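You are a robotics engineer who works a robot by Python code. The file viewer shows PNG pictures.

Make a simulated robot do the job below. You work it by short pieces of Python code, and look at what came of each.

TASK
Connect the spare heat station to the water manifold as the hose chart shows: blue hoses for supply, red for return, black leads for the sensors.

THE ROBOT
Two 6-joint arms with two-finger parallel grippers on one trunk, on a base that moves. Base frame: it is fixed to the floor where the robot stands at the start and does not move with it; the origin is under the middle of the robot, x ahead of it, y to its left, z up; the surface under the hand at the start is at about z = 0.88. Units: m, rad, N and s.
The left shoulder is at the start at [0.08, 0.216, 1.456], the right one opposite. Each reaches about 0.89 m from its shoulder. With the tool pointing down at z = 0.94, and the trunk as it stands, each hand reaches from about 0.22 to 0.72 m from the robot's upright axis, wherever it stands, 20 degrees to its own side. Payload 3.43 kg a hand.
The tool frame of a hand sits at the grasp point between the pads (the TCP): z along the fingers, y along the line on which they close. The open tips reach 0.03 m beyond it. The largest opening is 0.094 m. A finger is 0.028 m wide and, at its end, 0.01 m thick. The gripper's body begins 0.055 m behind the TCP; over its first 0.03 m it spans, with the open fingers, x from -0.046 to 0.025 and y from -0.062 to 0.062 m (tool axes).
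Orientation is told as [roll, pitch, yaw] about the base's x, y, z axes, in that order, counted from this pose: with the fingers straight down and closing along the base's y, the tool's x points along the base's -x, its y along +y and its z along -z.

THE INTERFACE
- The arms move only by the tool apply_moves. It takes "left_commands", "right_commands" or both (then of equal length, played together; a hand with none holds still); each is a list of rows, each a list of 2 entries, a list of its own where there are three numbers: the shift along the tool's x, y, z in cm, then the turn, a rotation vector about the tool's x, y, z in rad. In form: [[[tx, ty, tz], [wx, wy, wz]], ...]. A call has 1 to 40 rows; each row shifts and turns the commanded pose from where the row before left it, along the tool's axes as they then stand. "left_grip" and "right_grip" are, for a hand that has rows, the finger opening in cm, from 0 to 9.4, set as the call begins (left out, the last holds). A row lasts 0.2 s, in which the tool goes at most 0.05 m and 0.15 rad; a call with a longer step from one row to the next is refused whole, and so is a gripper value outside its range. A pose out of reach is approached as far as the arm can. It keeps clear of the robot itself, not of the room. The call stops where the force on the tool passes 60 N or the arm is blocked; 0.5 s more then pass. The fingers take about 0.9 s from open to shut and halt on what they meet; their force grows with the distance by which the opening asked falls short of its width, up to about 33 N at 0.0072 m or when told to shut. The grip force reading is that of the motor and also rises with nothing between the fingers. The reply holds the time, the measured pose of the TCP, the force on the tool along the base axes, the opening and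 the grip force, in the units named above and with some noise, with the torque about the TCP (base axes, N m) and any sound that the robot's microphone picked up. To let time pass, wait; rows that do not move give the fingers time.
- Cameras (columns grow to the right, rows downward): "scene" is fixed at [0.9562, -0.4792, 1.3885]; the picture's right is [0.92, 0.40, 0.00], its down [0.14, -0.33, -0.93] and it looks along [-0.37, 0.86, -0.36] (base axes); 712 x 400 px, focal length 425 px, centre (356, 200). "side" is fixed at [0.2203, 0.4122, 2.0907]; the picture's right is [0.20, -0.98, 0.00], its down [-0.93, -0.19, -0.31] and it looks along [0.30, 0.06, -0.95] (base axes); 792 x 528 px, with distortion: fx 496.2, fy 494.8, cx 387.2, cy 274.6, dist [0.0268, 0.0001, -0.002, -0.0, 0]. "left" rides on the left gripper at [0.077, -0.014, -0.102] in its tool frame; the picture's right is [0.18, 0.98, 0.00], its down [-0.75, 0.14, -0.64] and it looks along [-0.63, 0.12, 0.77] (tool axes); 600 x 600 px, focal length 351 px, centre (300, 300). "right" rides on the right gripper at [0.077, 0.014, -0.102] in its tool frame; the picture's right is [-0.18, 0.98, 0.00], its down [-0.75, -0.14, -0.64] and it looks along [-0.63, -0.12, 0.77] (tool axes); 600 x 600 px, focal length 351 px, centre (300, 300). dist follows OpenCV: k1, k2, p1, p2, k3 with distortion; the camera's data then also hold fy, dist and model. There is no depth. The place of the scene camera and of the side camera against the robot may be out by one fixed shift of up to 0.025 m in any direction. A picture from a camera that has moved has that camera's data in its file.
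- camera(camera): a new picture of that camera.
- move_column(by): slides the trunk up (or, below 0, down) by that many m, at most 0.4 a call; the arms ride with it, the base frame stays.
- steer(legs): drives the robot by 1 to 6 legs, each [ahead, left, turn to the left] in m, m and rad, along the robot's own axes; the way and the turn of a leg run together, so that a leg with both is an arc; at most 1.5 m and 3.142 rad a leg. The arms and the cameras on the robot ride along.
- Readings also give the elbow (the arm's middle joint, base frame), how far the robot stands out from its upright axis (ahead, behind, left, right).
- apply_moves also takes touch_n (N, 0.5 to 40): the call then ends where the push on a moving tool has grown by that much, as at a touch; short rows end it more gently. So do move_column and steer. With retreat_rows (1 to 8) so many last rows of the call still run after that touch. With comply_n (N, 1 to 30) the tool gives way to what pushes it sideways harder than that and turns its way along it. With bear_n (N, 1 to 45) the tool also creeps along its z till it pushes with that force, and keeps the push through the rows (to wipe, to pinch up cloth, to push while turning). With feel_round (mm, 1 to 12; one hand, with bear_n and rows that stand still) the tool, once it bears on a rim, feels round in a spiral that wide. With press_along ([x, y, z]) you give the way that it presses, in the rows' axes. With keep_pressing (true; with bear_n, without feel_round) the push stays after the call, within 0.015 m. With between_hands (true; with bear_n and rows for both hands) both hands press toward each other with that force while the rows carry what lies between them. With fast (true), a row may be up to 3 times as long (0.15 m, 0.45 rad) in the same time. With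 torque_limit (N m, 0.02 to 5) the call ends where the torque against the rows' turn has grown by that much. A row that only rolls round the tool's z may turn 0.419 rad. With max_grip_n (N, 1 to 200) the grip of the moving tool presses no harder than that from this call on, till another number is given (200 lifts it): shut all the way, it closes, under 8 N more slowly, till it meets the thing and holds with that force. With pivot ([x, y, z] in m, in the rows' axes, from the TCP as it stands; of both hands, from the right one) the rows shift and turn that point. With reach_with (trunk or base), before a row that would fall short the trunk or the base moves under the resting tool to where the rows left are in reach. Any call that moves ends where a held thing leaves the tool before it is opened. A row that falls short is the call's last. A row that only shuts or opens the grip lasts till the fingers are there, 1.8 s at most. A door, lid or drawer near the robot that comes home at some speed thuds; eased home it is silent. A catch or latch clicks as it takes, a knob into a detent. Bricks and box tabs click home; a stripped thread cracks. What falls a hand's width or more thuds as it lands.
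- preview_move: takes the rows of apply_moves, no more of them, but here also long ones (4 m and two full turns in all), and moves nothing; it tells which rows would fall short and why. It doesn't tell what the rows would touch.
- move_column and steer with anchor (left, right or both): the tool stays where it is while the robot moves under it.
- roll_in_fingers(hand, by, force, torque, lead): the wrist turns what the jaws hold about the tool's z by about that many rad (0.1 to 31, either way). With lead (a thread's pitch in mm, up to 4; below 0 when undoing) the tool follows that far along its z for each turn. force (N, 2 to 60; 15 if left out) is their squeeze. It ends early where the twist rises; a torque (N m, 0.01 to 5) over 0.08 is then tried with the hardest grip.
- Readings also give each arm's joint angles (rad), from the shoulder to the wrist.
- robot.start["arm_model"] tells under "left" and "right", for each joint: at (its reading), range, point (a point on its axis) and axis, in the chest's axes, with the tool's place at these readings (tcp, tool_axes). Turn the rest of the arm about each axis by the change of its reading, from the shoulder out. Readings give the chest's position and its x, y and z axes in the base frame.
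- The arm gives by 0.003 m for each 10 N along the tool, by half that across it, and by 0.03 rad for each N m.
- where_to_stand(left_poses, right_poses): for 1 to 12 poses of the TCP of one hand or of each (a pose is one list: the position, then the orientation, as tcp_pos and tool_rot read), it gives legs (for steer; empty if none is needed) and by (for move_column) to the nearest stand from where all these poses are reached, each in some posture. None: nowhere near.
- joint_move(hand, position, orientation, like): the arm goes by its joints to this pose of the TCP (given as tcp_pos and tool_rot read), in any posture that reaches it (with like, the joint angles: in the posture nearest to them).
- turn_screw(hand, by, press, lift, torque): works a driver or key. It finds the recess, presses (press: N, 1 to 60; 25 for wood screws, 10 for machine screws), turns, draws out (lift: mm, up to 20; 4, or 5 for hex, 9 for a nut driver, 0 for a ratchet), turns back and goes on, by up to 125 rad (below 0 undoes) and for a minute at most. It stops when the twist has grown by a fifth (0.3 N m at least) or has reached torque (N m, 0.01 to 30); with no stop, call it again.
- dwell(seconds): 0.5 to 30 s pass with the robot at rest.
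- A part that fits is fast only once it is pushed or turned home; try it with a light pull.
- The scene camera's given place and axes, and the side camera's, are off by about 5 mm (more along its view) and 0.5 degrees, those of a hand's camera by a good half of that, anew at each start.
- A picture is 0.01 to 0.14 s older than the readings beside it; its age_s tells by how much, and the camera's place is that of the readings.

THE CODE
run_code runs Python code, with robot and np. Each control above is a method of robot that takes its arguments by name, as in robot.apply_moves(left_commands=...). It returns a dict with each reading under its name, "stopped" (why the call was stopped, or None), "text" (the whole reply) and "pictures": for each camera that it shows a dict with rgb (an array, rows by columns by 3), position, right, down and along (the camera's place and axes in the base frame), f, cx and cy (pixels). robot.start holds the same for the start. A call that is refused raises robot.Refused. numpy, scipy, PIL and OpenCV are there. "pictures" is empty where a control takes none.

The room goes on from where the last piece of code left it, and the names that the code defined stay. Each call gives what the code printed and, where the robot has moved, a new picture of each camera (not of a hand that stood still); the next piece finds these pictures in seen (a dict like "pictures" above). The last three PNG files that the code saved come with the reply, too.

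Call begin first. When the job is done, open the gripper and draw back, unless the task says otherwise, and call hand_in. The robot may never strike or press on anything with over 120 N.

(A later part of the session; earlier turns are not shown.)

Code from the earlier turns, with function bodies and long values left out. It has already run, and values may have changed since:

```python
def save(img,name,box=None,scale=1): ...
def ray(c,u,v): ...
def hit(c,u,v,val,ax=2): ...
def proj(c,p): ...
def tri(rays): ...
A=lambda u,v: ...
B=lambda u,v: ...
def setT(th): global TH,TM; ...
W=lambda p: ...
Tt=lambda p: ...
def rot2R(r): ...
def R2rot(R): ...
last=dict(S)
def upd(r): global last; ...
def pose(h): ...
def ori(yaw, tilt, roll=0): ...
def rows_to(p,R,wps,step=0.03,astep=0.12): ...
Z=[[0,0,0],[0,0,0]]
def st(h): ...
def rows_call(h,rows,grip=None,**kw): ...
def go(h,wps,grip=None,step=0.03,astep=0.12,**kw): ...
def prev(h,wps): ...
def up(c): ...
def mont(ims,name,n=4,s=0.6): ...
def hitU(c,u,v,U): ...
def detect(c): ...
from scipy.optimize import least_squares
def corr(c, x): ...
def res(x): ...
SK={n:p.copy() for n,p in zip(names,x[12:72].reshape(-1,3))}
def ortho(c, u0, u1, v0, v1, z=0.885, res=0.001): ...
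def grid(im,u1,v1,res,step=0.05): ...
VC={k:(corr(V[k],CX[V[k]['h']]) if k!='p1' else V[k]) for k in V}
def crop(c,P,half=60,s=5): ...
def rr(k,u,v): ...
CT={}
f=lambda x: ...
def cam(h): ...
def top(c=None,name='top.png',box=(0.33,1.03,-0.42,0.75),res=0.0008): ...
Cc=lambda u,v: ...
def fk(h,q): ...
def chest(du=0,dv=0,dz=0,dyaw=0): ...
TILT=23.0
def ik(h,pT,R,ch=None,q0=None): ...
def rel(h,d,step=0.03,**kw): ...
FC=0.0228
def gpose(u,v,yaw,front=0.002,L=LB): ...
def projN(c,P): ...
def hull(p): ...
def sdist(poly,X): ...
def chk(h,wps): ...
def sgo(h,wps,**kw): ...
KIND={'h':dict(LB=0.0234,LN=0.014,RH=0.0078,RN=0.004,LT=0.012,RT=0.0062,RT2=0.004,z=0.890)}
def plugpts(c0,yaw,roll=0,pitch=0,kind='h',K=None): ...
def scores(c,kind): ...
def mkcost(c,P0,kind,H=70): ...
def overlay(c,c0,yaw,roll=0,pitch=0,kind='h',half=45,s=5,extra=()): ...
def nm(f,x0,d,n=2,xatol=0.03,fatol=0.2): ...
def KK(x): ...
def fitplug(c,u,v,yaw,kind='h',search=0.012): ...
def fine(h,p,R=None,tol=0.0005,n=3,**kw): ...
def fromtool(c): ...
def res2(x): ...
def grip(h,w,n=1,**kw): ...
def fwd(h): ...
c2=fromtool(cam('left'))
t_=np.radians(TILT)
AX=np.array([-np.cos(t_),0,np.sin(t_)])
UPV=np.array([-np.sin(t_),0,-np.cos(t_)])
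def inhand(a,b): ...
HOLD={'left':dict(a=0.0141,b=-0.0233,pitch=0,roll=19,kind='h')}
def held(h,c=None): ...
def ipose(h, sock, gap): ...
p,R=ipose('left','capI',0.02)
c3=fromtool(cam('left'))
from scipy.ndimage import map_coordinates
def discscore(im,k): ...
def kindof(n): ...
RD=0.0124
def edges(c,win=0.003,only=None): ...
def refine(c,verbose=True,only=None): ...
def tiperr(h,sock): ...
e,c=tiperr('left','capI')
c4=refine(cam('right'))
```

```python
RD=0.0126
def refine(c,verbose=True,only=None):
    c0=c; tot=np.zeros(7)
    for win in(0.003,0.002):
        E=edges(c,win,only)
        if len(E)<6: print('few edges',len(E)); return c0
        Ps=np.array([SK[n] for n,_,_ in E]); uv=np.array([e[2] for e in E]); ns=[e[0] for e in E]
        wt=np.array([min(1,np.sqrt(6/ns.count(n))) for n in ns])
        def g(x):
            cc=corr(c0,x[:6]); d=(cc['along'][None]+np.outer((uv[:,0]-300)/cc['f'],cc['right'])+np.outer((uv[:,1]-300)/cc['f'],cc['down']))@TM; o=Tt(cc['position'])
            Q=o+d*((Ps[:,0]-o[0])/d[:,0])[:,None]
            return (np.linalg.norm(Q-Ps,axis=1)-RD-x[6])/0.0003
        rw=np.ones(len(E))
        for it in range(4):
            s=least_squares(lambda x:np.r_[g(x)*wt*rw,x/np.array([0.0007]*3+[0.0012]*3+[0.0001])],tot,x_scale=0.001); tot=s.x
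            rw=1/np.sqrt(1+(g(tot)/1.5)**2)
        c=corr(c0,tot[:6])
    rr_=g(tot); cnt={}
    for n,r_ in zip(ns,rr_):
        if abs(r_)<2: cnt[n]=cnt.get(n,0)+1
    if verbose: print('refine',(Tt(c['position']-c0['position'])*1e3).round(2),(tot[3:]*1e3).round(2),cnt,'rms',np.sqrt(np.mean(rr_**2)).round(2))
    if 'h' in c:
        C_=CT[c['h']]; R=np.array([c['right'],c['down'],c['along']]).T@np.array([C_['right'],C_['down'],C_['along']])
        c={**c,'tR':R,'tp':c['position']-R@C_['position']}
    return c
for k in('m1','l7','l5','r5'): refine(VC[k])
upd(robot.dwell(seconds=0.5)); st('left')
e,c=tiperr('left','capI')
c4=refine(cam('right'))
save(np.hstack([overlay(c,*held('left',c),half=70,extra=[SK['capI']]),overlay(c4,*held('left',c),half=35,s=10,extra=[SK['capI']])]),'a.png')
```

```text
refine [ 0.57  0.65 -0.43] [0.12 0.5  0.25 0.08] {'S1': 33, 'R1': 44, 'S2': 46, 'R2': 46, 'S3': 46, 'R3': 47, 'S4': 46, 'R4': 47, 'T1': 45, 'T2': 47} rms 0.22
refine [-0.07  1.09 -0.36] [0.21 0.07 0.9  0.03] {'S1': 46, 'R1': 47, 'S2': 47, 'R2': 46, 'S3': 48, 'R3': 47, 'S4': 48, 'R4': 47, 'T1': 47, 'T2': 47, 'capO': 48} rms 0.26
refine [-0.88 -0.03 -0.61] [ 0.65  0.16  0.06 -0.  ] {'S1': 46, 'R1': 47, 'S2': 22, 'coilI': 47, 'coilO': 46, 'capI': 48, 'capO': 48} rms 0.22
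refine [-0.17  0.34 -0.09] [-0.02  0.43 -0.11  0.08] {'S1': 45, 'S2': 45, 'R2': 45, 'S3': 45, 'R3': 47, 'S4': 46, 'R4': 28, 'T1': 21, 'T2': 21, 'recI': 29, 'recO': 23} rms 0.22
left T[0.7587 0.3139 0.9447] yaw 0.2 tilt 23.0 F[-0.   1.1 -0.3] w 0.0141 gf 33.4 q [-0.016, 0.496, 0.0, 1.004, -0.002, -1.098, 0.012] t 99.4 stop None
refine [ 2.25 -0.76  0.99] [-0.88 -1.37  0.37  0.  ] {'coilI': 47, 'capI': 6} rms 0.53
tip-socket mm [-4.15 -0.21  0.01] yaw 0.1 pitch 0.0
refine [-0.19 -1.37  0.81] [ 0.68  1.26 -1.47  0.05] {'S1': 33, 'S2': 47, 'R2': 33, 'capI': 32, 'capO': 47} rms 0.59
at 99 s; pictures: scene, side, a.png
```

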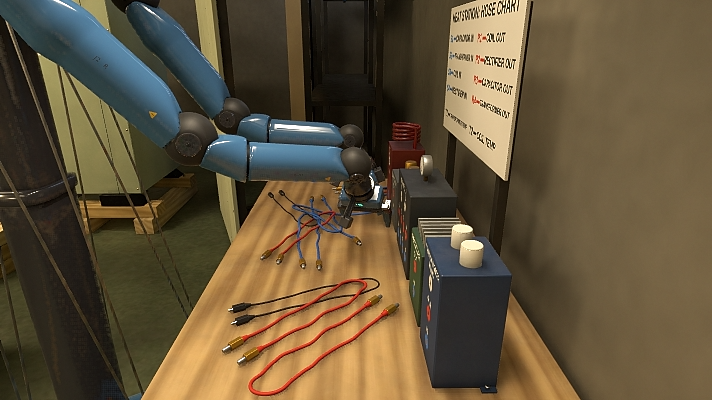

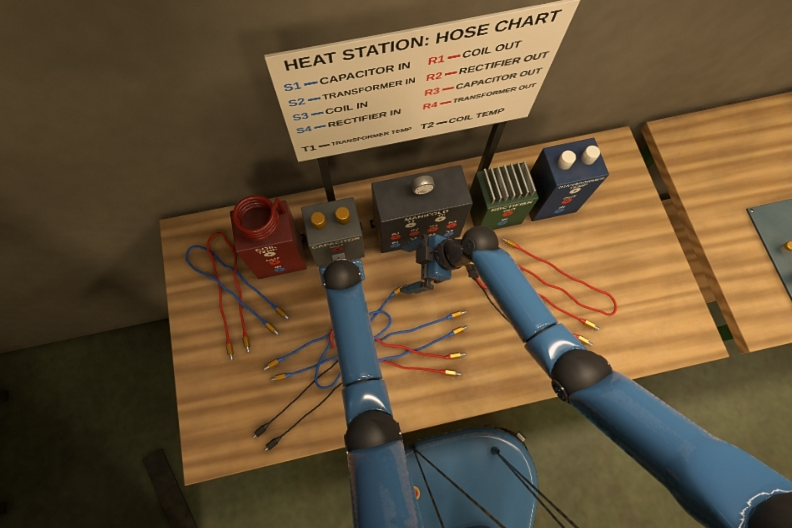

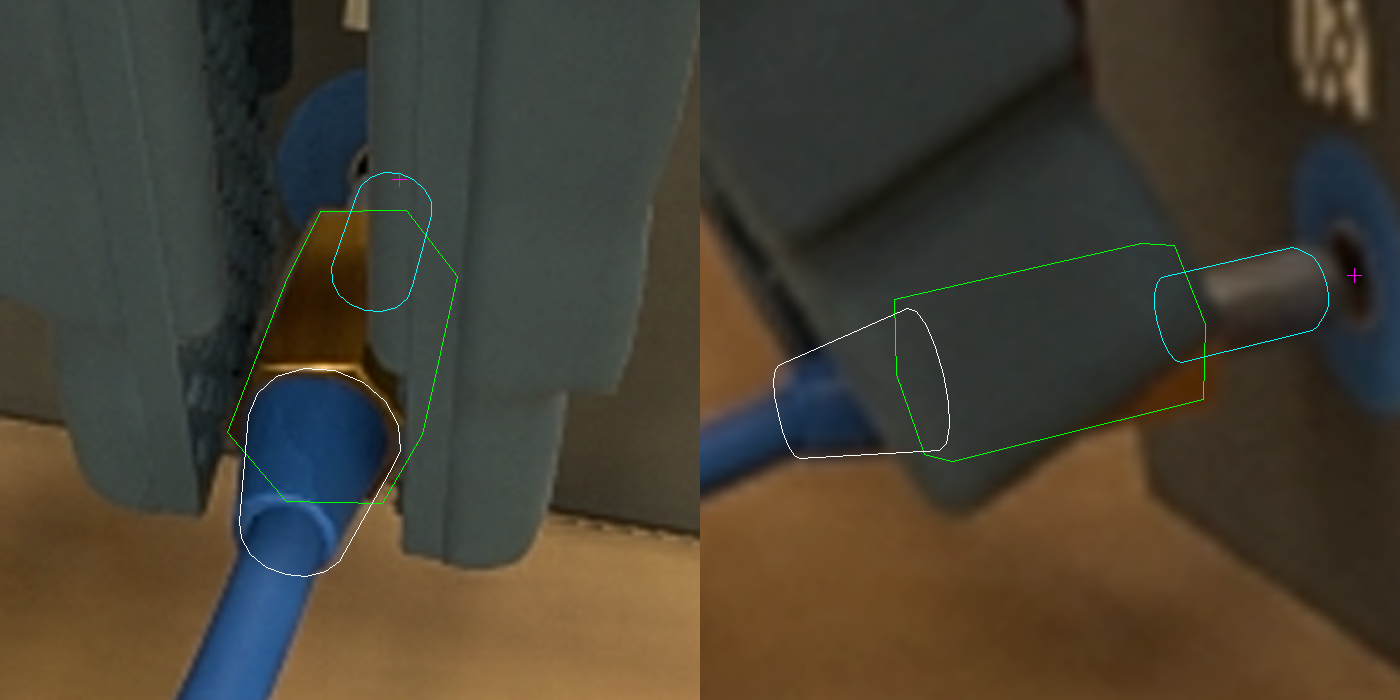

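```python
def snd(r):
    return [l for l in r['text'].split('\n') if any(w in l.lower() for w in('sound','click','heard','thud','micro','crack'))]
def pushlog(h,n,d=0.002,touch=14):
    for i in range(n):
        p,R=pose(h); rows=rows_to(p,R,[(p+W([d,0,0]),None)],0.001)+[Z,Z]
        r=rows_call(h,rows,touch_n=touch)
        F=Tt(last.get(h+'_mean force',last[h+'_force']))
        print(Tt(pose(h)[0]),F.round(1),Tt(last[h+'_force']).round(1),snd(r))
        if r['stopped'] or np.linalg.norm(Tt(last[h+'_force']))>touch: break
    return r
r=pushlog('left',10)
e,c=tiperr('left','capI')
c4=refine(cam('right'))
save(np.hstack([overlay(c,*held('left',c),half=70,extra=[SK['capI']]),overlay(c4,*held('left',c),half=35,s=10,extra=[SK['capI']])]),'a.png')
```

```text
[0.7591 0.313  0.9443] [ 0.1  0.4 -0.6] [ 0.7  1.  -0.5] []
[0.7622 0.3131 0.9455] [-0.2  0.2 -0.6] [ 0.2  0.1 -0.2] []
[0.7641 0.3128 0.9459] [-1.2 -0.3  1.3] [-0.4 -1.4  1.7] []
[0.7637 0.3135 0.9459] [-2.6 -0.7  1.7] [-3.  -1.1  1.3] []
[0.7663 0.3128 0.9448] [-4.6 -1.5  2.7] [-6.1 -1.1  2.5] []
[0.7689 0.3142 0.944 ] [-4.  -1.4  2.6] [-3.9 -1.4  2.6] []
[0.7695 0.3142 0.9439] [-5.5 -2.   3.5] [-5.4 -1.4  2.5] []
[0.7694 0.3138 0.9436] [-7.3 -1.6  2.4] [-6.9 -2.   1.8] []
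[0.7694 0.3125 0.9445] [-10.1  -1.1   2.9] [-9.7 -1.4  2.4] []
[0.7702 0.3136 0.9449] [-13.1  -1.2   2.9] [-13.1  -1.6   2.5] []
refine [ 0.29 -0.11  0.15] [-0.15 -0.18  0.11  0.01] {'coilI': 32} rms 0.16
tip-socket mm [ 7.93 -0.95 -1.09] yaw 0.0 pitch -0.9
refine [-0.17  0.06 -0.02] [ 0.18  0.05 -0.17  0.03] {'S1': 35, 'S2': 48, 'R2': 34} rms 0.59
at 111 s; pictures: scene, left, side, a.png
```

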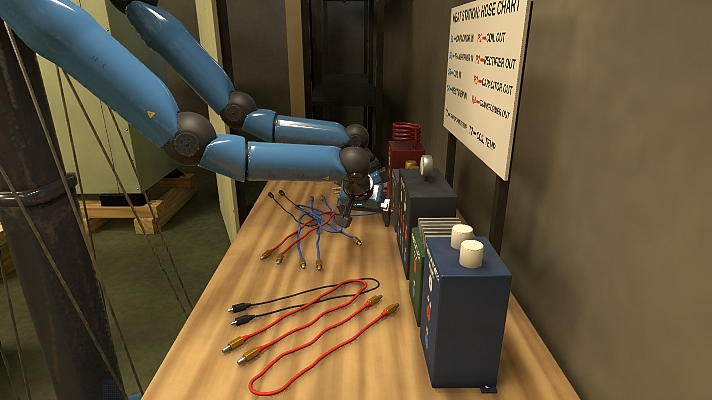

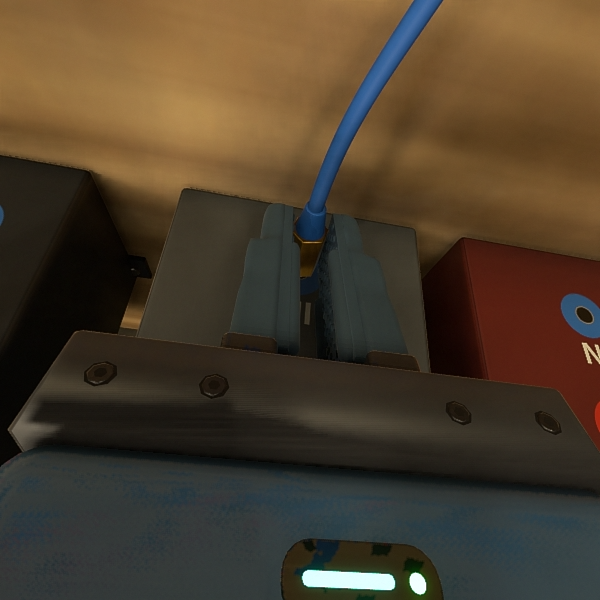

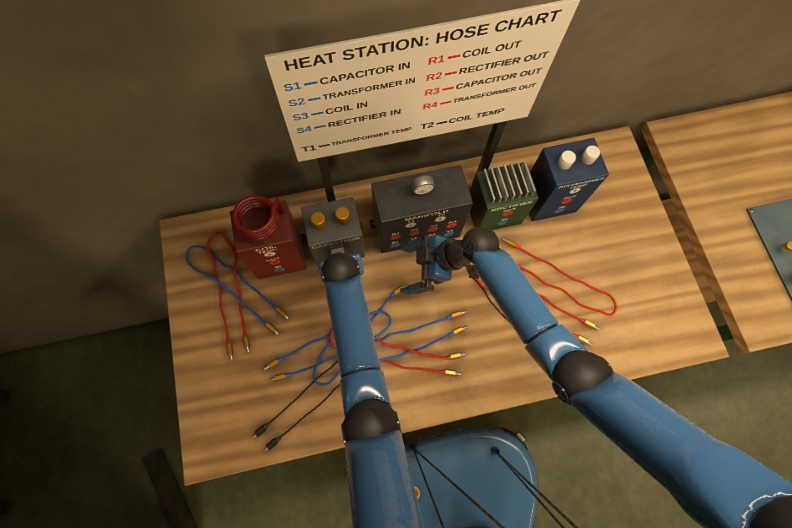

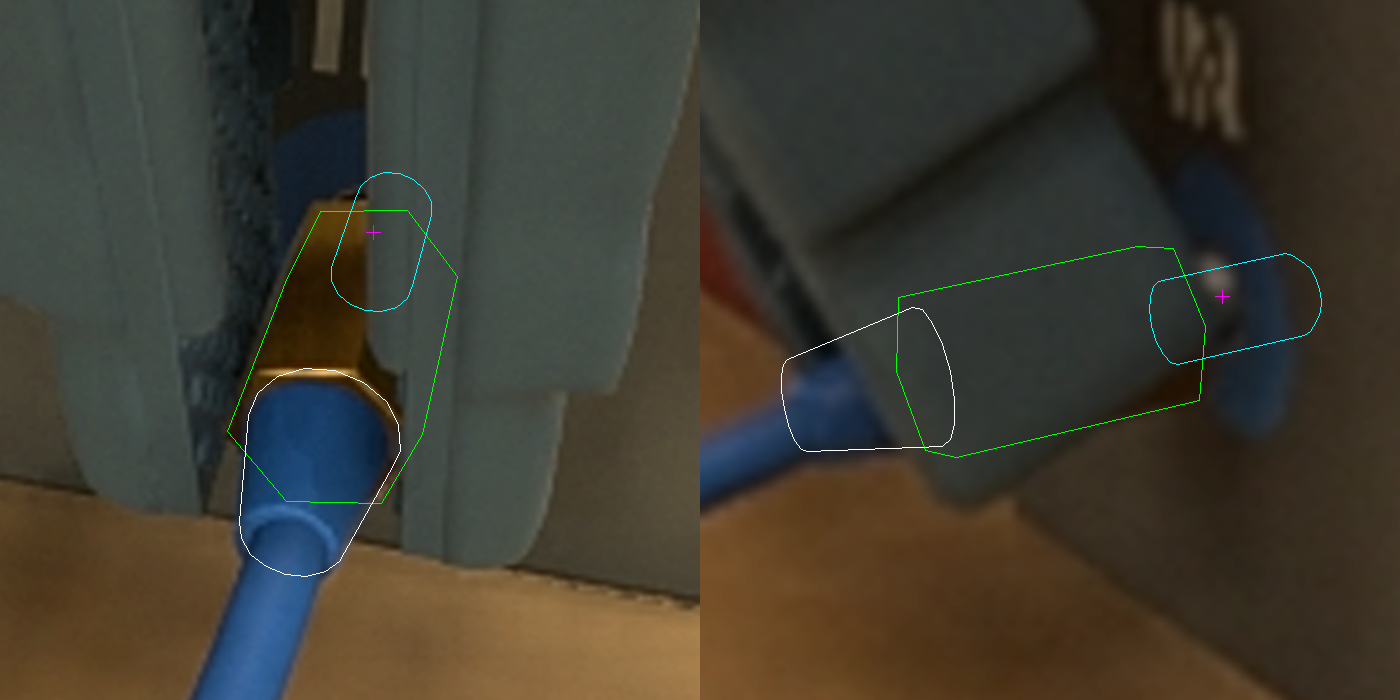

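```python
r=upd(robot.dwell(seconds=0.6)); print(r['text'][:420])
M=Tt(last['left_moment']); F=Tt(last['left_mean force']); print(M,F,'height of line of action',M[1]/F[0])
```

```text
time_s: 112.0
left_tcp_pos: [0.5751, 0.6008, 0.9449]
left_tool_rot: [-0.004, -0.388, 0.423]
left_force: [-9.6, -6.3, 3.3]
left_mean force: [-11.4, -6.78, 3.0]
left_moment: [-0.09, 0.19, -0.09]
left_width: 0.0143
left_gripper_force: 32.8
left_joint angles: [-0.016, 0.567, 0.0, 0.881, 0.0, -1.061, 0.009]
left_elbow: [0.2211, 0.4441, 1.2092]
right_tcp_pos: [0.594, 0.4293, 0.979]
right_tool_rot: [-0.003, -0.662, 1.728]
r
[-0.0046  0.2102 -0.09  ] [-13.1748  -1.534    3.    ] height of line of action -0.015953820352785385
at 112 s; pictures: scene, side
```

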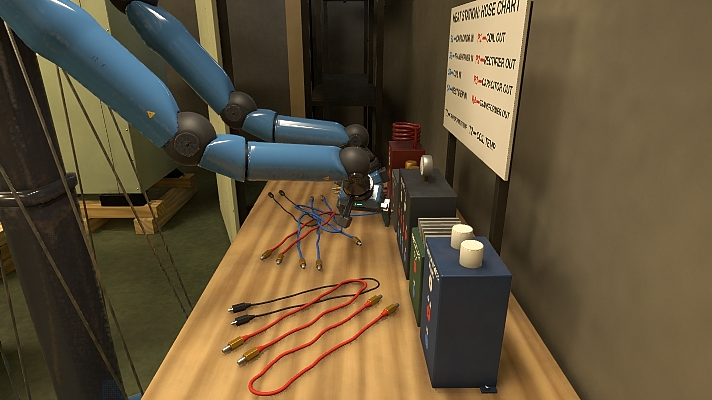

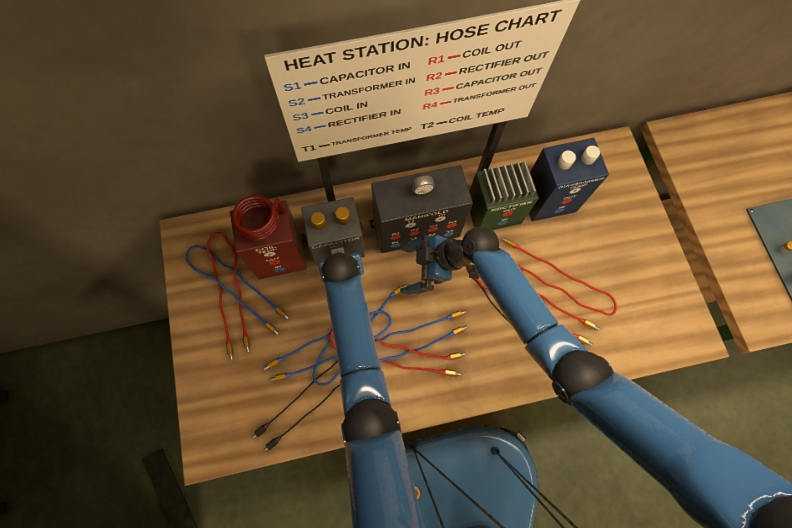

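```python
def pushlog(h,n,d=0.002,fmax=24,k=0.00025):
    F=Tt(last.get(h+'_mean force',last[h+'_force']))
    for i in range(n):
        lat=np.clip((F[1:]-[0,-0.3])*k,-0.0008,0.0008)*(np.abs(F[1:])>1.0)
        p,R=pose(h); rows=rows_to(p,R,[(p+W([d,*lat]),None)],0.0012)+[Z,Z,Z]
        r=rows_call(h,rows)
        F=Tt(last[h+'_mean force'])
        print(Tt(pose(h)[0]),F.round(1),Tt(last[h+'_moment']).round(2),last[h+'_width'],snd(r))
        if r['stopped'] or -F[0]>fmax or snd(r): break
    return r
r=pushlog('left',8)
print(r['text'][-500:])
e,c=tiperr('left','capI')
c4=refine(cam('right'))
save(np.hstack([overlay(c,*held('left',c),half=70,extra=[SK['capI']]),overlay(c4,*held('left',c),half=35,s=10,extra=[SK['capI']])]),'a.png')
```

```text
[0.7713 0.3135 0.9443] [-16.   -2.2   2.4] [-0.03  0.34 -0.08] 0.0143 []
[0.7751 0.3134 0.9455] [-12.8   0.    1.2] [ 0.    0.33 -0.04] 0.0143 ['heard: snap']
3, 0.07]
right_width: 0.094
right_gripper_force: 0.1
right_joint angles: [-0.255, 0.585, 0.0, 0.867, 0.618, -1.159, -1.211]
right_elbow: [0.3734, 0.1068, 1.2138]
left joints allow a turn about the tool's z of: [2.967, -2.967]
trunk travel left (down, up): [-0.826, 0.014]
robot x, y, heading: [0.0352, 0.1268, 0.431]
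stands out: [0.72, 0.41, 0.342, 0.346]
chest position: [0.0289, 0.1264, 1.4946]
chest axes: [[0.9094, 0.4159, 0.0016], [-0.4159, 0.9094, -0.0001], [-0.0015, -0.0006, 1.0]]
heard: snap
refine [ 0.39 -0.4  -0.1 ] [-0.   -0.37  0.01 -0.01] {'coilI': 28} rms 0.15
tip-socket mm [12.55 -0.48 -1.36] yaw 0.2 pitch -1.0
refine [-0.14  0.06 -0.01] [ 0.18  0.02 -0.19  0.02] {'S1': 34, 'S2': 47, 'R2': 35} rms 0.69
at 114 s; pictures: scene, left, side, a.png
```

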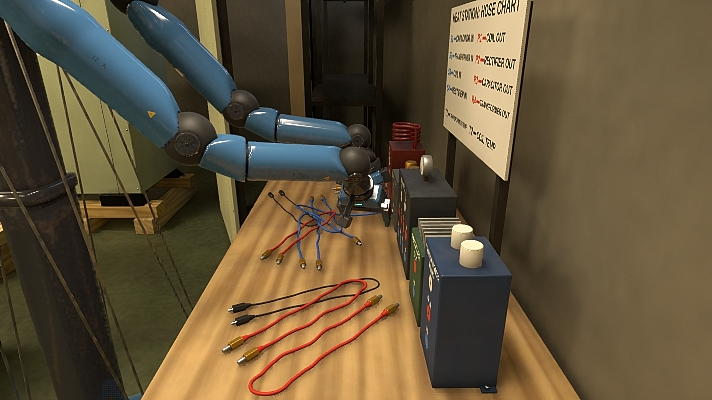

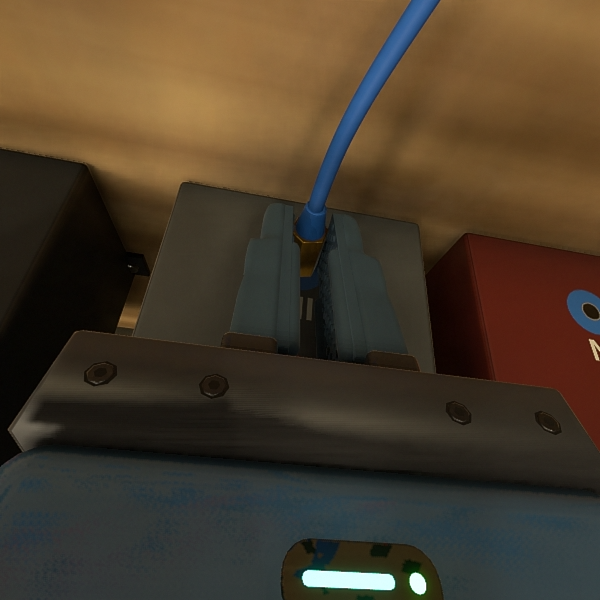

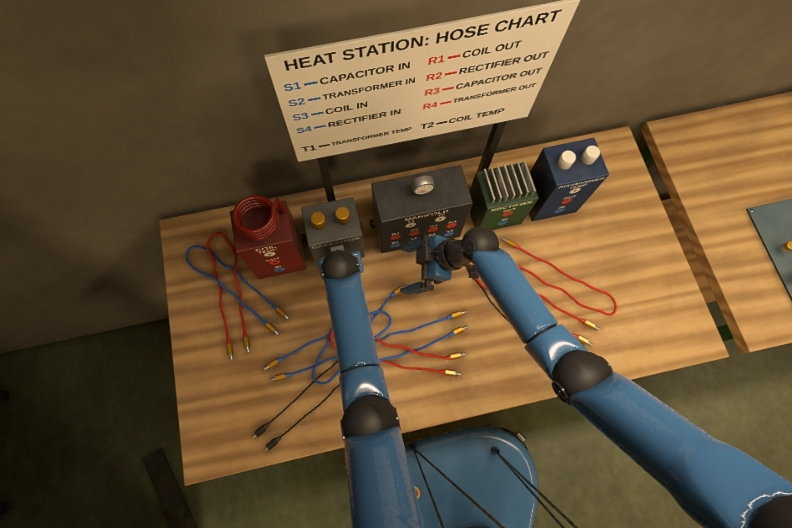

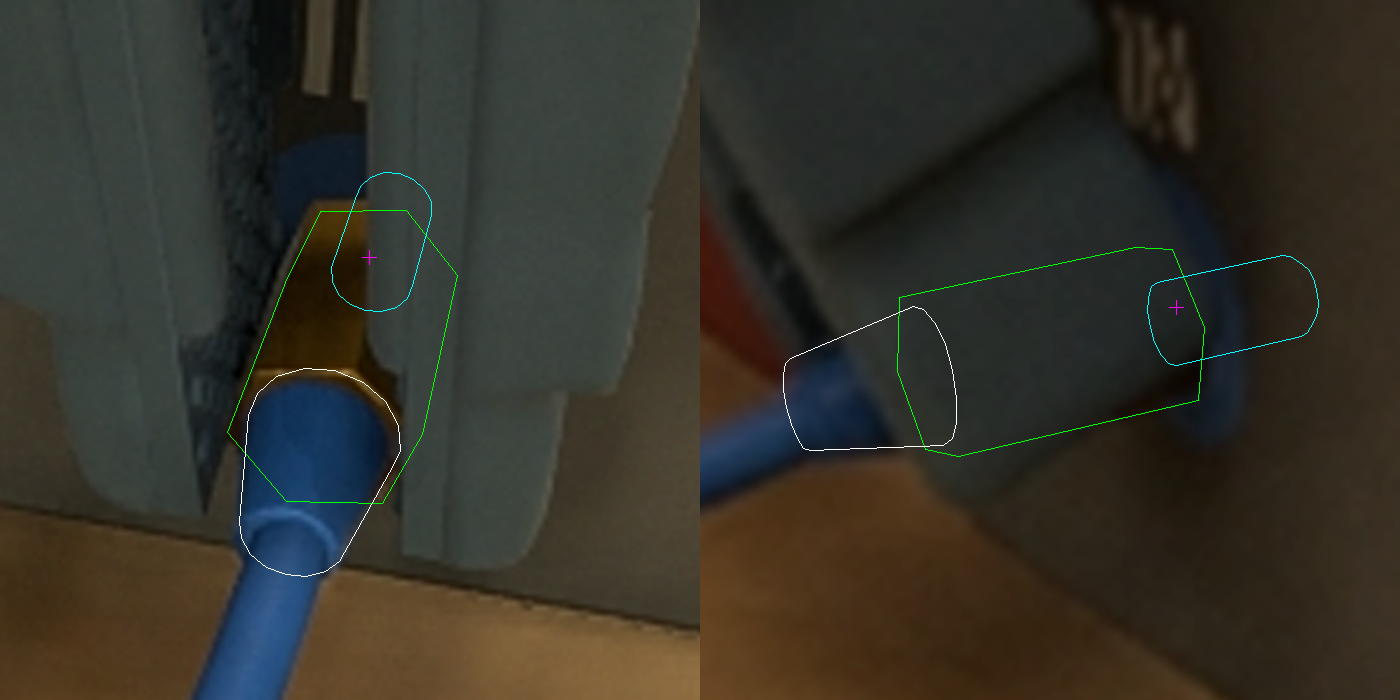

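```python
def snd(r): return [l for l in r['text'].split('\n') if l.startswith('heard')]
r=pushlog('left',2,fmax=18)
def step(h,d):
    p,R=pose(h); r=rows_call(h,rows_to(p,R,[(p+W(d),None)],0.003)+[Z,Z,Z]); F=Tt(last[h+'_mean force'])
    print(Tt(pose(h)[0]),F.round(1),Tt(last[h+'_moment']).round(2),last[h+'_width'],snd(r)); return F
for i in range(8):
    F=step('left',[-0.003,0,0])
    if F[0]>3: break
F=step('left',[F[0]*0.0006,0,0])
grip('left',3.0); st('left')
rel('left',[-0.02,0,0.04],step=0.01); st('left')
c4=refine(cam('right')); c=refine(cam('left'))
c0=SK['capI']-[0.0116,0,0]
save(np.hstack([overlay(c,c0,0,19,half=70),overlay(c4,c0,0,19,half=35,s=10)]),'a.png')
```

```text
[0.7754 0.3134 0.9456] [-14.3   0.    0.4] [ 0.01  0.38 -0.04] 0.0143 []
[0.7756 0.3134 0.9457] [-18.5   0.4   3.8] [ 0.01  0.44 -0.03] 0.0143 []
[0.7755 0.3134 0.9456] [-15.1   0.6   2.2] [ 0.01  0.41 -0.02] 0.0143 []
[0.7753 0.3135 0.9455] [-9.   0.2  1.4] [ 0.03  0.29 -0.05] 0.0143 []
[0.7751 0.3135 0.9454] [-2.4  0.2 -1. ] [ 0.04  0.23 -0.05] 0.0142 []
[0.7749 0.3135 0.9453] [ 2.9 -0.2 -1.9] [ 0.04  0.08 -0.03] 0.0142 []
[0.7747 0.3135 0.9453] [ 7.6 -0.5 -2.4] [-0.01 -0.04 -0.07] 0.0142 []
[0.7748 0.3133 0.9455] [ 1.8  1.5 -1.4] [0.04 0.02 0.03] 0.0142 []
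left T[0.7746 0.3115 0.9455] yaw 0.3 tilt 23.1 F[ 0.2 -0.8  0.7] w 0.0302 gf 0.0 q [-0.019, 0.56, 0.0, 0.895, -0.005, -1.056, 0.017] t 123.8 stop None
left T[0.7546 0.312  0.985 ] yaw 0.3 tilt 23.1 F[-0.4  0.8 -0.4] w 0.0302 gf 0.0 q [-0.021, 0.466, 0.0, 1.18, -0.005, -1.244, 0.017] t 125.3 stop None
refine [-0.   -0.05  0.62] [ 0.67  1.41 -1.2   0.07] {'S1': 33, 'S2': 47, 'R2': 34, 'capI': 31, 'capO': 48} rms 0.64
refine [-0.05 -0.26 -1.11] [ 0.41 -0.02 -0.01  0.  ] {'S1': 37, 'coilI': 47, 'coilO': 46, 'capI': 31, 'capO': 41} rms 0.78
at 125 s; pictures: scene, left, side, a.png
```

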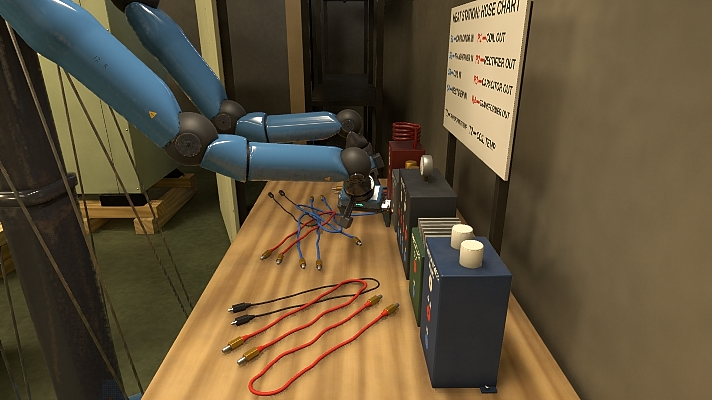

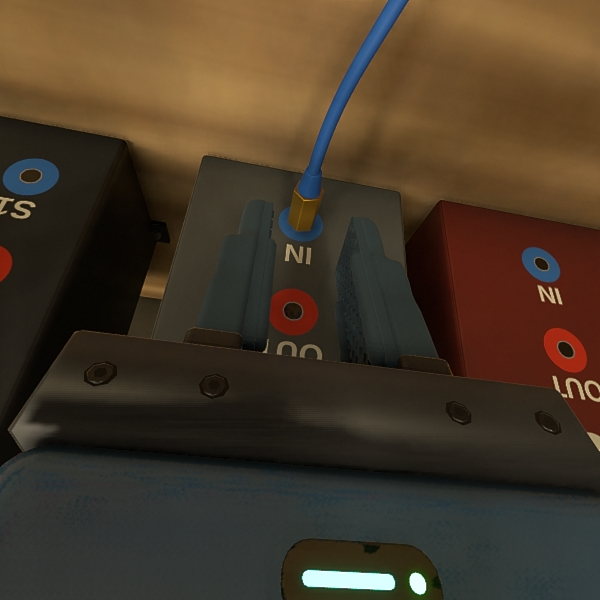

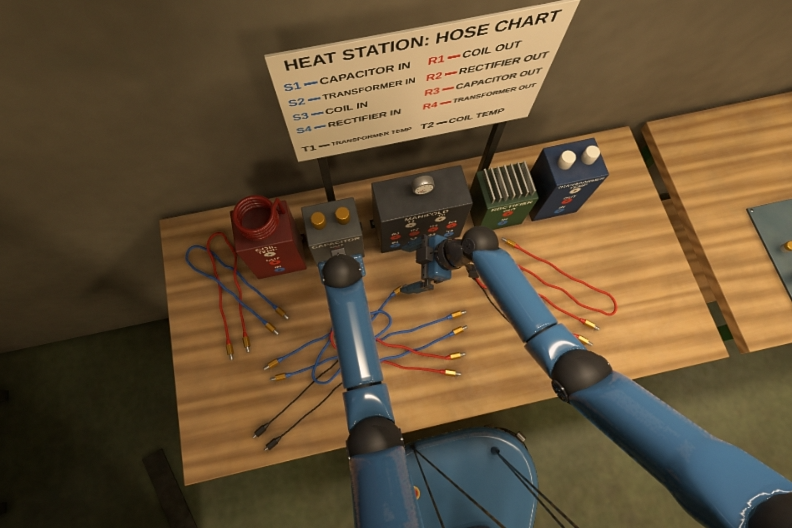

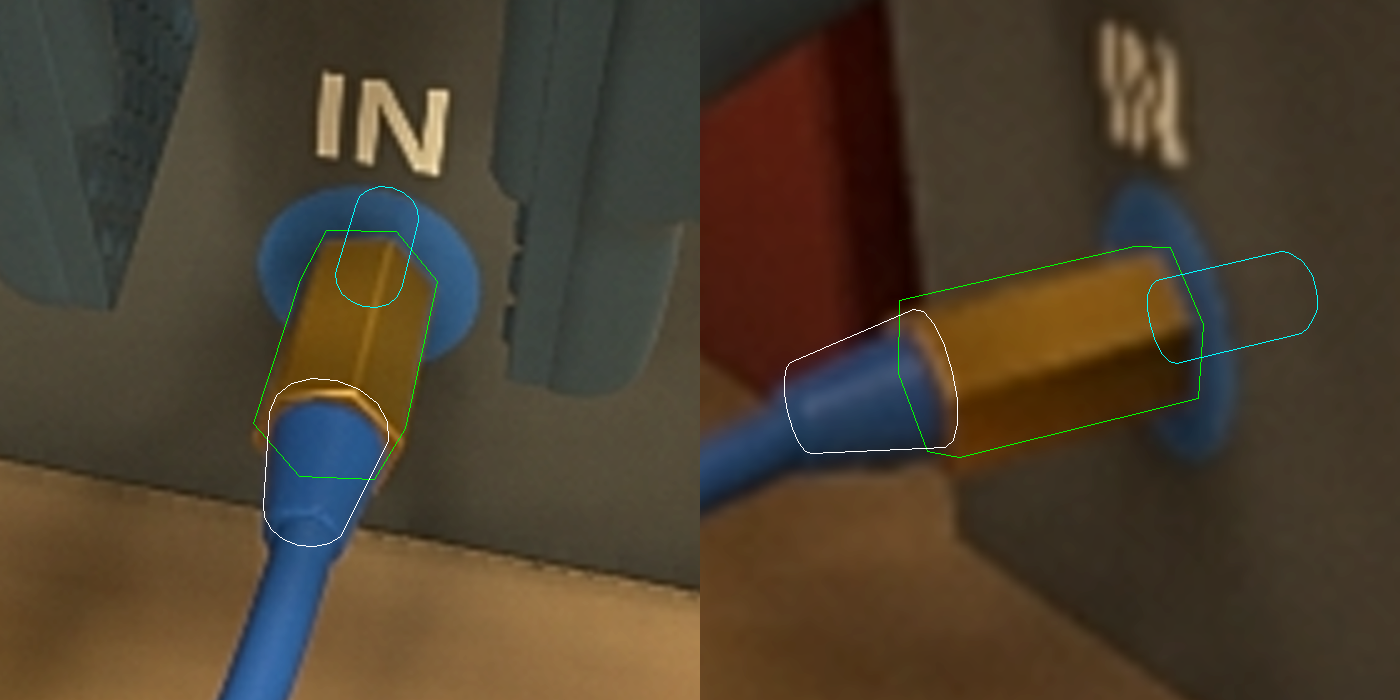

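```python
DONE=['capI']
def fv(yaw): return np.array([np.cos(np.radians(yaw)),np.sin(np.radians(yaw)),0])
def look(h,u,v,yaw,kind='h',search=0.012):
    upd(robot.dwell(seconds=0.5))
    c=cam(h); f=fitplug(c,u,v,yaw,kind,search); print('fit',np.round(f,4))
    return f,c
def ov(c,f,kind='h',**kw): return overlay(c,np.array([f[0],f[1],KIND[kind]['z']]),f[2],f[3],0,kind,**kw)
def hoverpose(u,v,yaw,kind='h'):
    p,R=gpose(u,v,yaw,0.003,KIND[kind]['LB']); return p-fv(yaw)*0.025+[0,0,0.05],R
def hover(h,u,v,yaw,kind='h',via=(),w=3.2,search=0.015):
    sgo(h,list(via)+[hoverpose(u,v,yaw,kind)],grip=w); st(h)
    f,c=look(h,u,v,yaw,kind,search); save(ov(c,f,kind,half=60),'a.png'); return f
def pick(h,f,kind='h',front=0.003,lift=0.03,w=None):
    K=KIND[kind]; ims=[]
    p,R=gpose(*f[:3],front,K['LB'])
    sgo(h,[(p+[0,0,0.016],R)],step=0.015,grip=w)
    f,c=look(h,*f[:3],kind,0.003); ims.append(ov(c,f,kind,half=50))
    # target relative to the camera's own idea of the tool
    p,R=gpose(*f[:3],front,K['LB']); C_=CT[h]; pc,Rc=pose(h)
    tp=Tt(c['position']-Rc@C_['position']); d=p-tp
    rows_call(h,rows_to(pc,Rc,[(pc+W([d[0],d[1],-0.004]),R)],0.01))
    r=rel(h,[0,0,d[2]+0.004-0.005],step=0.002,touch_n=2.5)
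    z=Tt(pose(h)[0])[2]; print('touch z',round(z,4))
    if z>0.9155: print('early touch'); save(np.hstack(ims),'a.png'); return None
    rel(h,[0,0,0.0006]); upd(robot.dwell(seconds=0.5))
    c=fromtool(cam(h)); dz=Tt(c['tp'])[2]-(0.9123+0.0006)
    c['position']=c['position']-[0,0,dz]; c['tp']=c['tp']-[0,0,dz]
    f=fitplug(c,*f[:3],kind,0.003); ims.append(ov(c,f,kind,half=50))
    q=c['tR'].T@(W([f[0],f[1],K['z']])-c['tp'])
    HOLD[h]=dict(a=q@AX,b=q@UPV,pitch=0,roll=f[3],kind=kind); 
    print('front margin mm',round((q@AX+K['LB']/2-FC)*1e3,1),'lateral',round(q[1]*1e3,1),'b',round(q@UPV*1e3,1),'yaw',round(f[2],1))
    grip(h,0); rel(h,[0,0,lift],step=0.008); st(h)
    c=fromtool(cam(h)); ims.append(overlay(c,*held(h,c),kind,half=50)); save(np.hstack(ims),'a.png')
    return True
sgo('right',[((0.66,-0.05,1.05),ori(40,30)),((0.55,-0.28,1.10),ori(0,25))])
c=cam('side'); print(Tt(hit(c,398,290,0.89)))
f=hover('left',0.705,0.168,-52,via=[((0.72,0.29,1.0),ori(-10,TILT))])
```

```text
[0.6943 0.1887 0.89  ]
left T[0.6821 0.201  0.9636] yaw -52.0 tilt 23.1 F[-0.8 -1.2 -0.7] w 0.0322 gf 0.0 q [-0.124, 0.344, 0.0, 1.3, 0.288, -1.361, -0.813] t 131.3 stop None
fit [    0.6942     0.1899   -68.3195    24.0287 -1265.9346]
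at 132 s; pictures: scene, right, left, side, a.png
```

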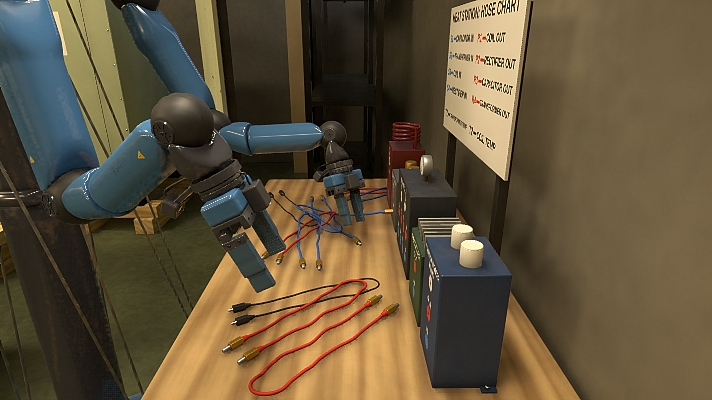

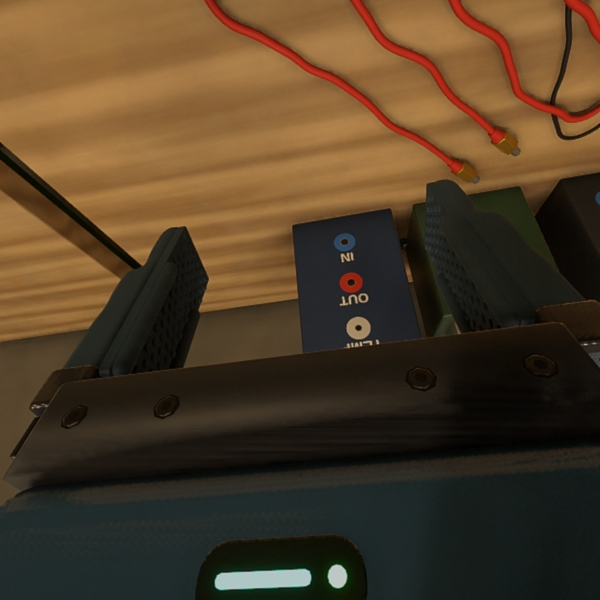

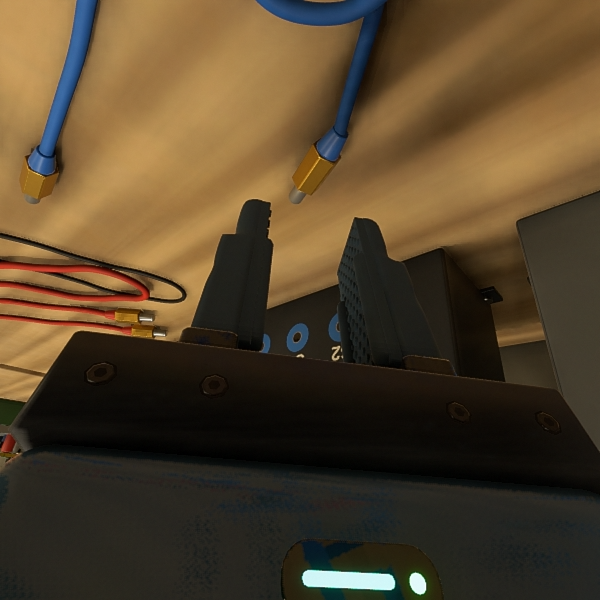

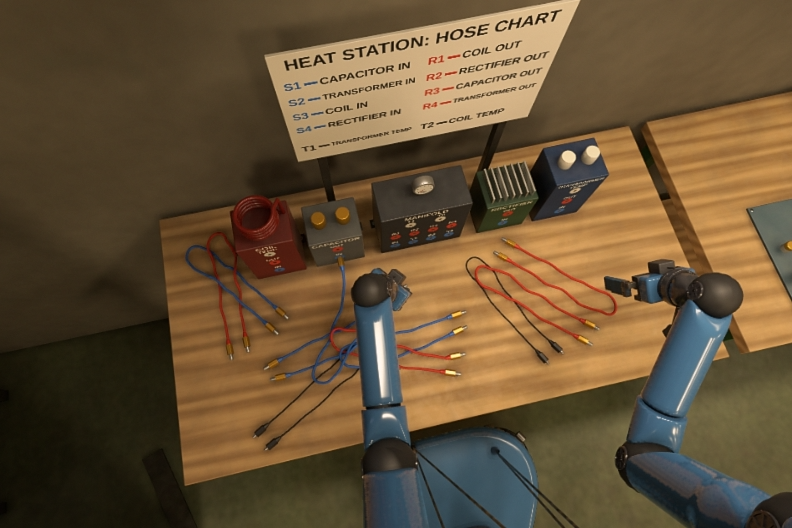

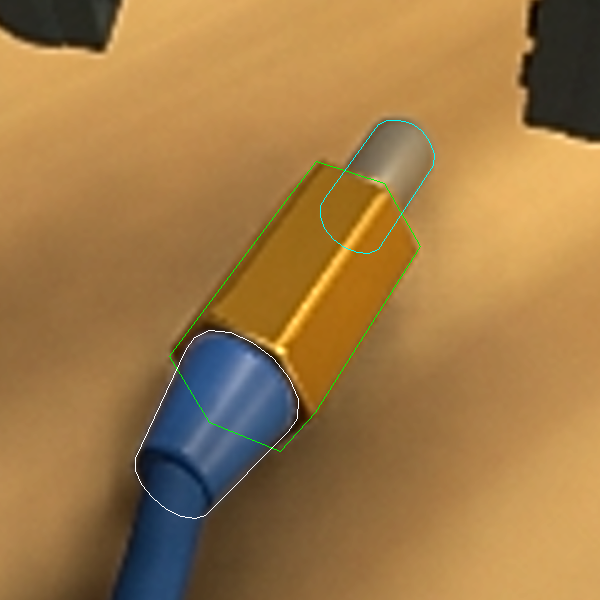

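```python
def align(h,sock,via=()):
    p,R=ipose(h,sock,0.018)
    sgo(h,list(via)+[(p+[-0.02,0,0.008],R),(p,R)],step=0.018); upd(robot.dwell(seconds=0.5)); st(h)
    e,c=tiperr(h,sock); im1=overlay(c,*held(h,c),HOLD[h]['kind'],half=60,extra=[SK[sock]])
    rel(h,[-0.005-e[0],-e[1],-e[2]+0.0003],step=0.006); upd(robot.dwell(seconds=0.5))
    e,c=tiperr(h,sock)
    save(np.hstack([im1,overlay(c,*held(h,c),HOLD[h]['kind'],half=60,extra=[SK[sock]])]),'b.png')
    return e
def insert(h,sock,e,fmax=26,pull=3,w=3.0,d=0.003):
    K=KIND[HOLD[h]['kind']]
    u0=Tt(pose(h)[0])[0]-e[0]
    F=step(h,[0.002,-0.7*e[1],-0.7*(e[2]-0.0003)]); F0=F.copy(); ok=False
    for i in range(16):
        lat=np.clip((F[1:]-F0[1:])*0.00025,-0.0008,0.0008)*(np.abs(F[1:]-F0[1:])>1.0)
        p,R=pose(h); r=rows_call(h,rows_to(p,R,[(p+W([d,*lat]),None)],0.0015)+[Z,Z,Z])
        F=Tt(last[h+'_mean force']); dep=Tt(pose(h)[0])[0]-u0
        print('  depth %.1f'%(dep*1e3),F.round(1),snd(r))
        if any('snap' in s or 'click' in s for s in snd(r)): ok=True; break
        if r['stopped'] or -F[0]>fmax or (dep<0.002 and -F[0]>8): break
    if not ok: print('NOT SEATED'); return False
    return release(h,sock,F,pull,w)
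def release(h,sock,F,pull=3,w=3.0):
    u1=Tt(pose(h)[0])[0]
    F=step(h,[F[0]*0.00055,0,0])
    for i in range(5):
        if F[0]>pull: break
        F=step(h,[-0.002,0,0])
    print('pull',F.round(1),'moved mm',round((Tt(pose(h)[0])[0]-u1)*1e3,1))
    if F[0]<=pull or Tt(pose(h)[0])[0]-u1<-0.003: print('DOES NOT HOLD'); return False
    step(h,[F[0]*0.00055,0,0])
    grip(h,w); rel(h,[-0.02,0,0.04],step=0.01); upd(robot.dwell(seconds=0.5))
    K=KIND[HOLD[h]['kind']]; c=refine(cam(h),False)
    save(overlay(c,SK[sock]-[K['LB']/2+0.001,0,0],0,HOLD[h]['roll'],0,HOLD[h]['kind'],half=50),'c.png')
    DONE.append(sock); print(DONE); return True
if pick('left',f):
    e=align('left','S1')
```

```text
fit [    0.6955     0.188    -67.8823    20.8852 -1231.8214]
STOP stopped in row 9 (left hand): the force on the tool changed by as much as was asked; the commanded pose now lies on the row's line, as far along as the tool got
touch z 0.9132
front margin mm 1.6 lateral -0.2 b -22.9 yaw -67.9
left T[0.6898 0.203  0.9439] yaw -67.9 tilt 23.0 F[0.1 0.3 0.2] w 0.0145 gf 33.3 q [-0.089, 0.436, 0.0, 1.098, 0.365, -1.36, -1.15] t 139.2 stop None
left T[0.7458 0.1732 0.9436] yaw -0.2 tilt 23.1 F[-0.9  0.9 -1.1] w 0.0145 gf 33.0 q [-0.291, 0.524, 0.0, 0.951, -0.124, -1.089, 0.318] t 142.5 stop None
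refine [-0.09 -0.86  0.12] [ 0.02 -0.7   0.31  0.03] {'S1': 17, 'S2': 48, 'S3': 48, 'S4': 29, 'capI': 31} rms 0.23
tip-socket mm [-19.31  -1.68  -0.87] yaw -0.1 pitch 0.0
refine [ 0.33  0.01 -0.01] [ 0.   -0.26 -0.62  0.03] {'S1': 6, 'S2': 48, 'S3': 48, 'R3': 25, 'capI': 31} rms 0.26
tip-socket mm [-3.42  0.44  0.45] yaw -0.1 pitch 0.1
at 144 s; pictures: scene, left, side, a.png, b.png
```

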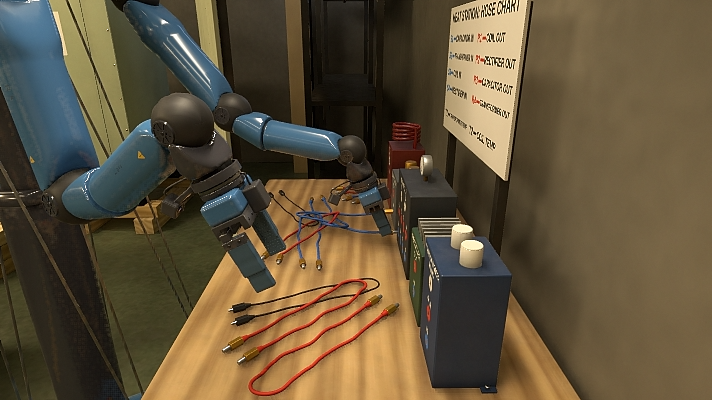

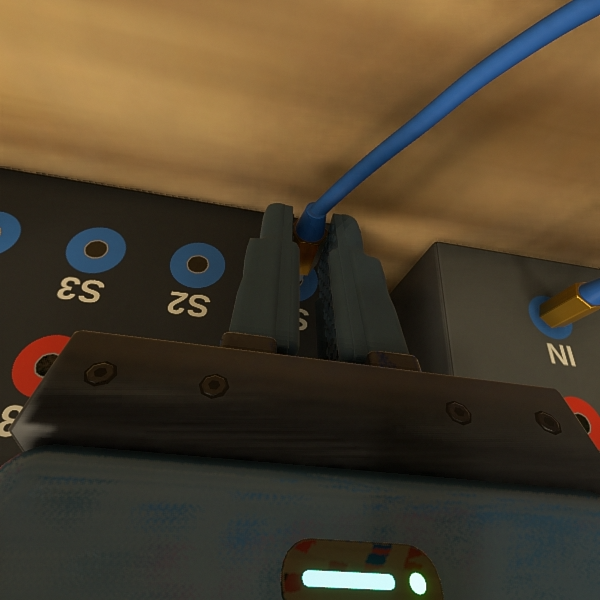

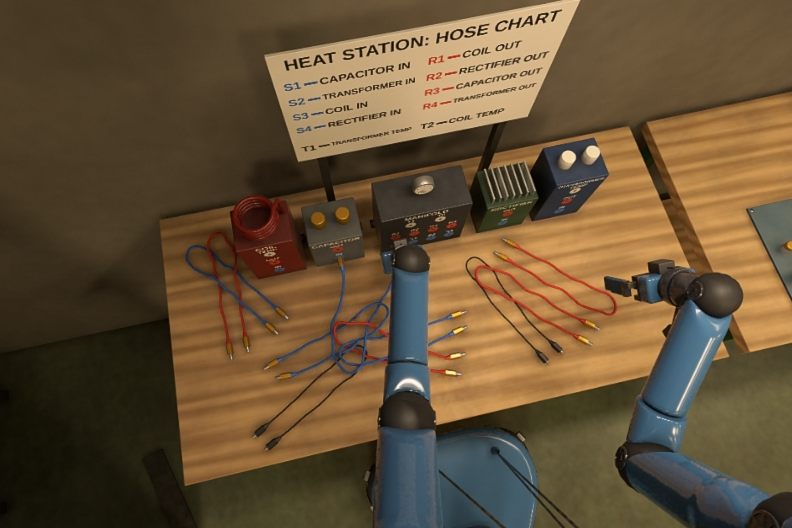

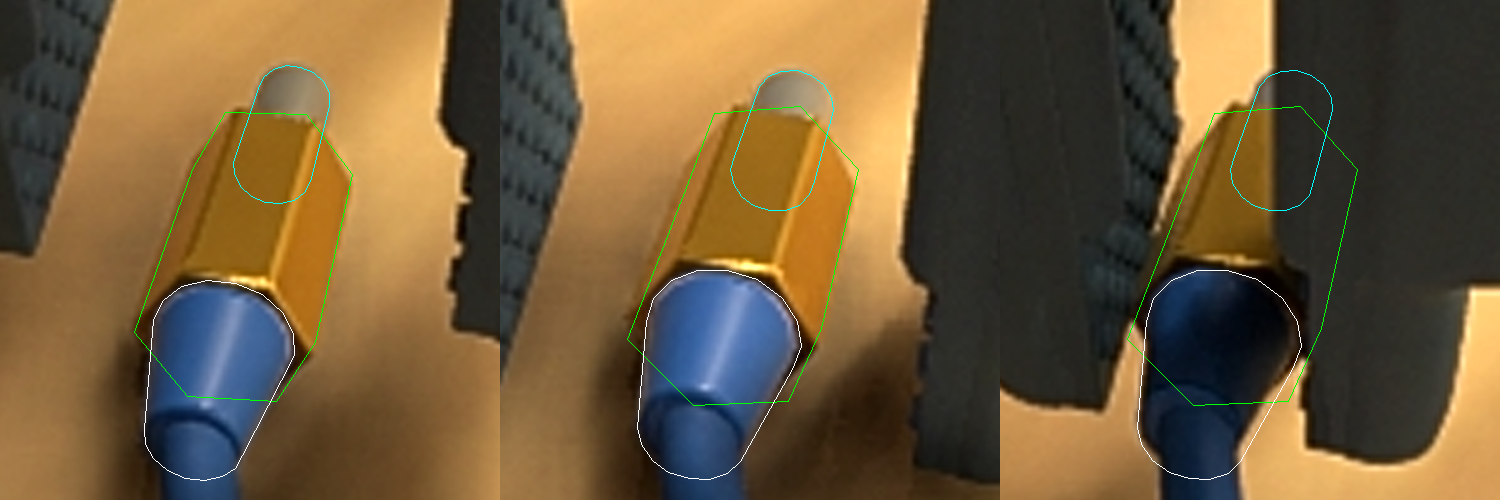

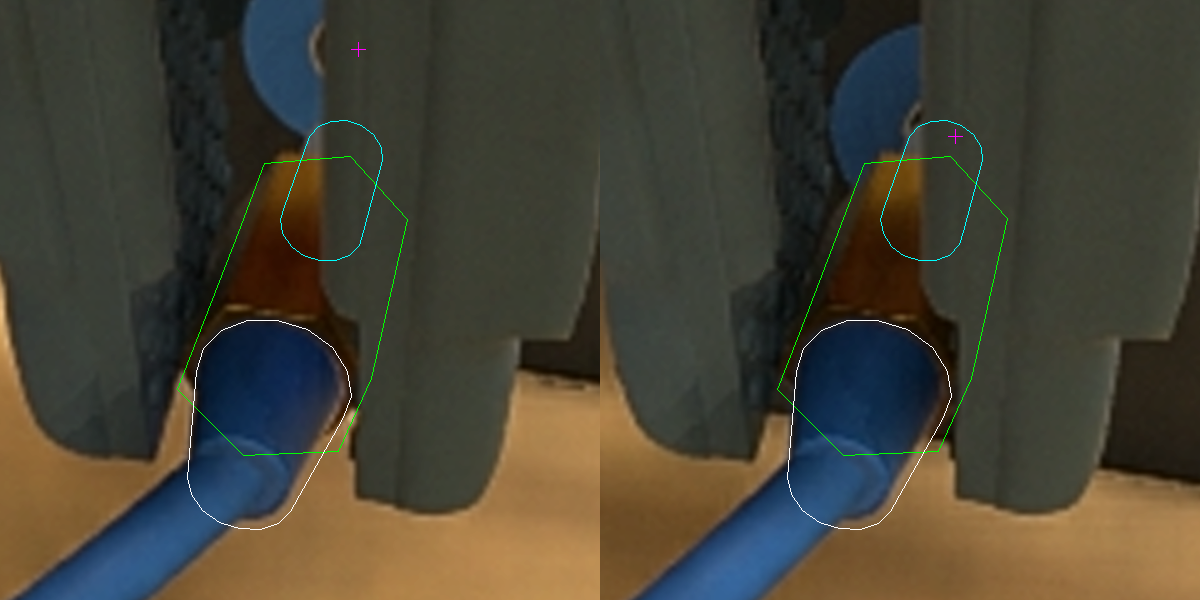

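```python
insert('left','S1',e)
if 'S1' in DONE:
    sgo('left',[((0.66,0.30,1.05),ori(0,TILT)),((0.50,0.68,1.10),ori(20,TILT))]); top()
```

```text
[0.7623 0.1737 0.9443] [-1.8 -0.1  0.7] [-0.01 -0.03 -0.03] 0.0145 []
  depth 0.5 [-3.1 -0.1  1.5] []
  depth 0.5 [-6.2 -1.4  3.1] []
  depth 3.7 [-7.  -0.   0.6] []
  depth 4.9 [-10.   -1.3   2.4] []
  depth 6.1 [-12.9  -0.4   2.8] []
  depth 10.8 [-10.9  -0.4   1.1] ['heard: snap']
[0.775  0.1727 0.9452] [-0.7 -0.4 -1.1] [-0.01  0.12 -0.03] 0.0145 []
[0.7749 0.1727 0.9452] [ 3.1 -0.2 -2.6] [ 0.03  0.04 -0.02] 0.0145 []
pull [ 3.1 -0.2 -2.6] moved mm -0.2
[0.7749 0.1727 0.9452] [ 2.2 -0.1 -1.7] [ 0.01 -0.04 -0.04] 0.0145 []
['capI', 'S1']
at 163 s; pictures: scene, left, side, c.png, top.png
```

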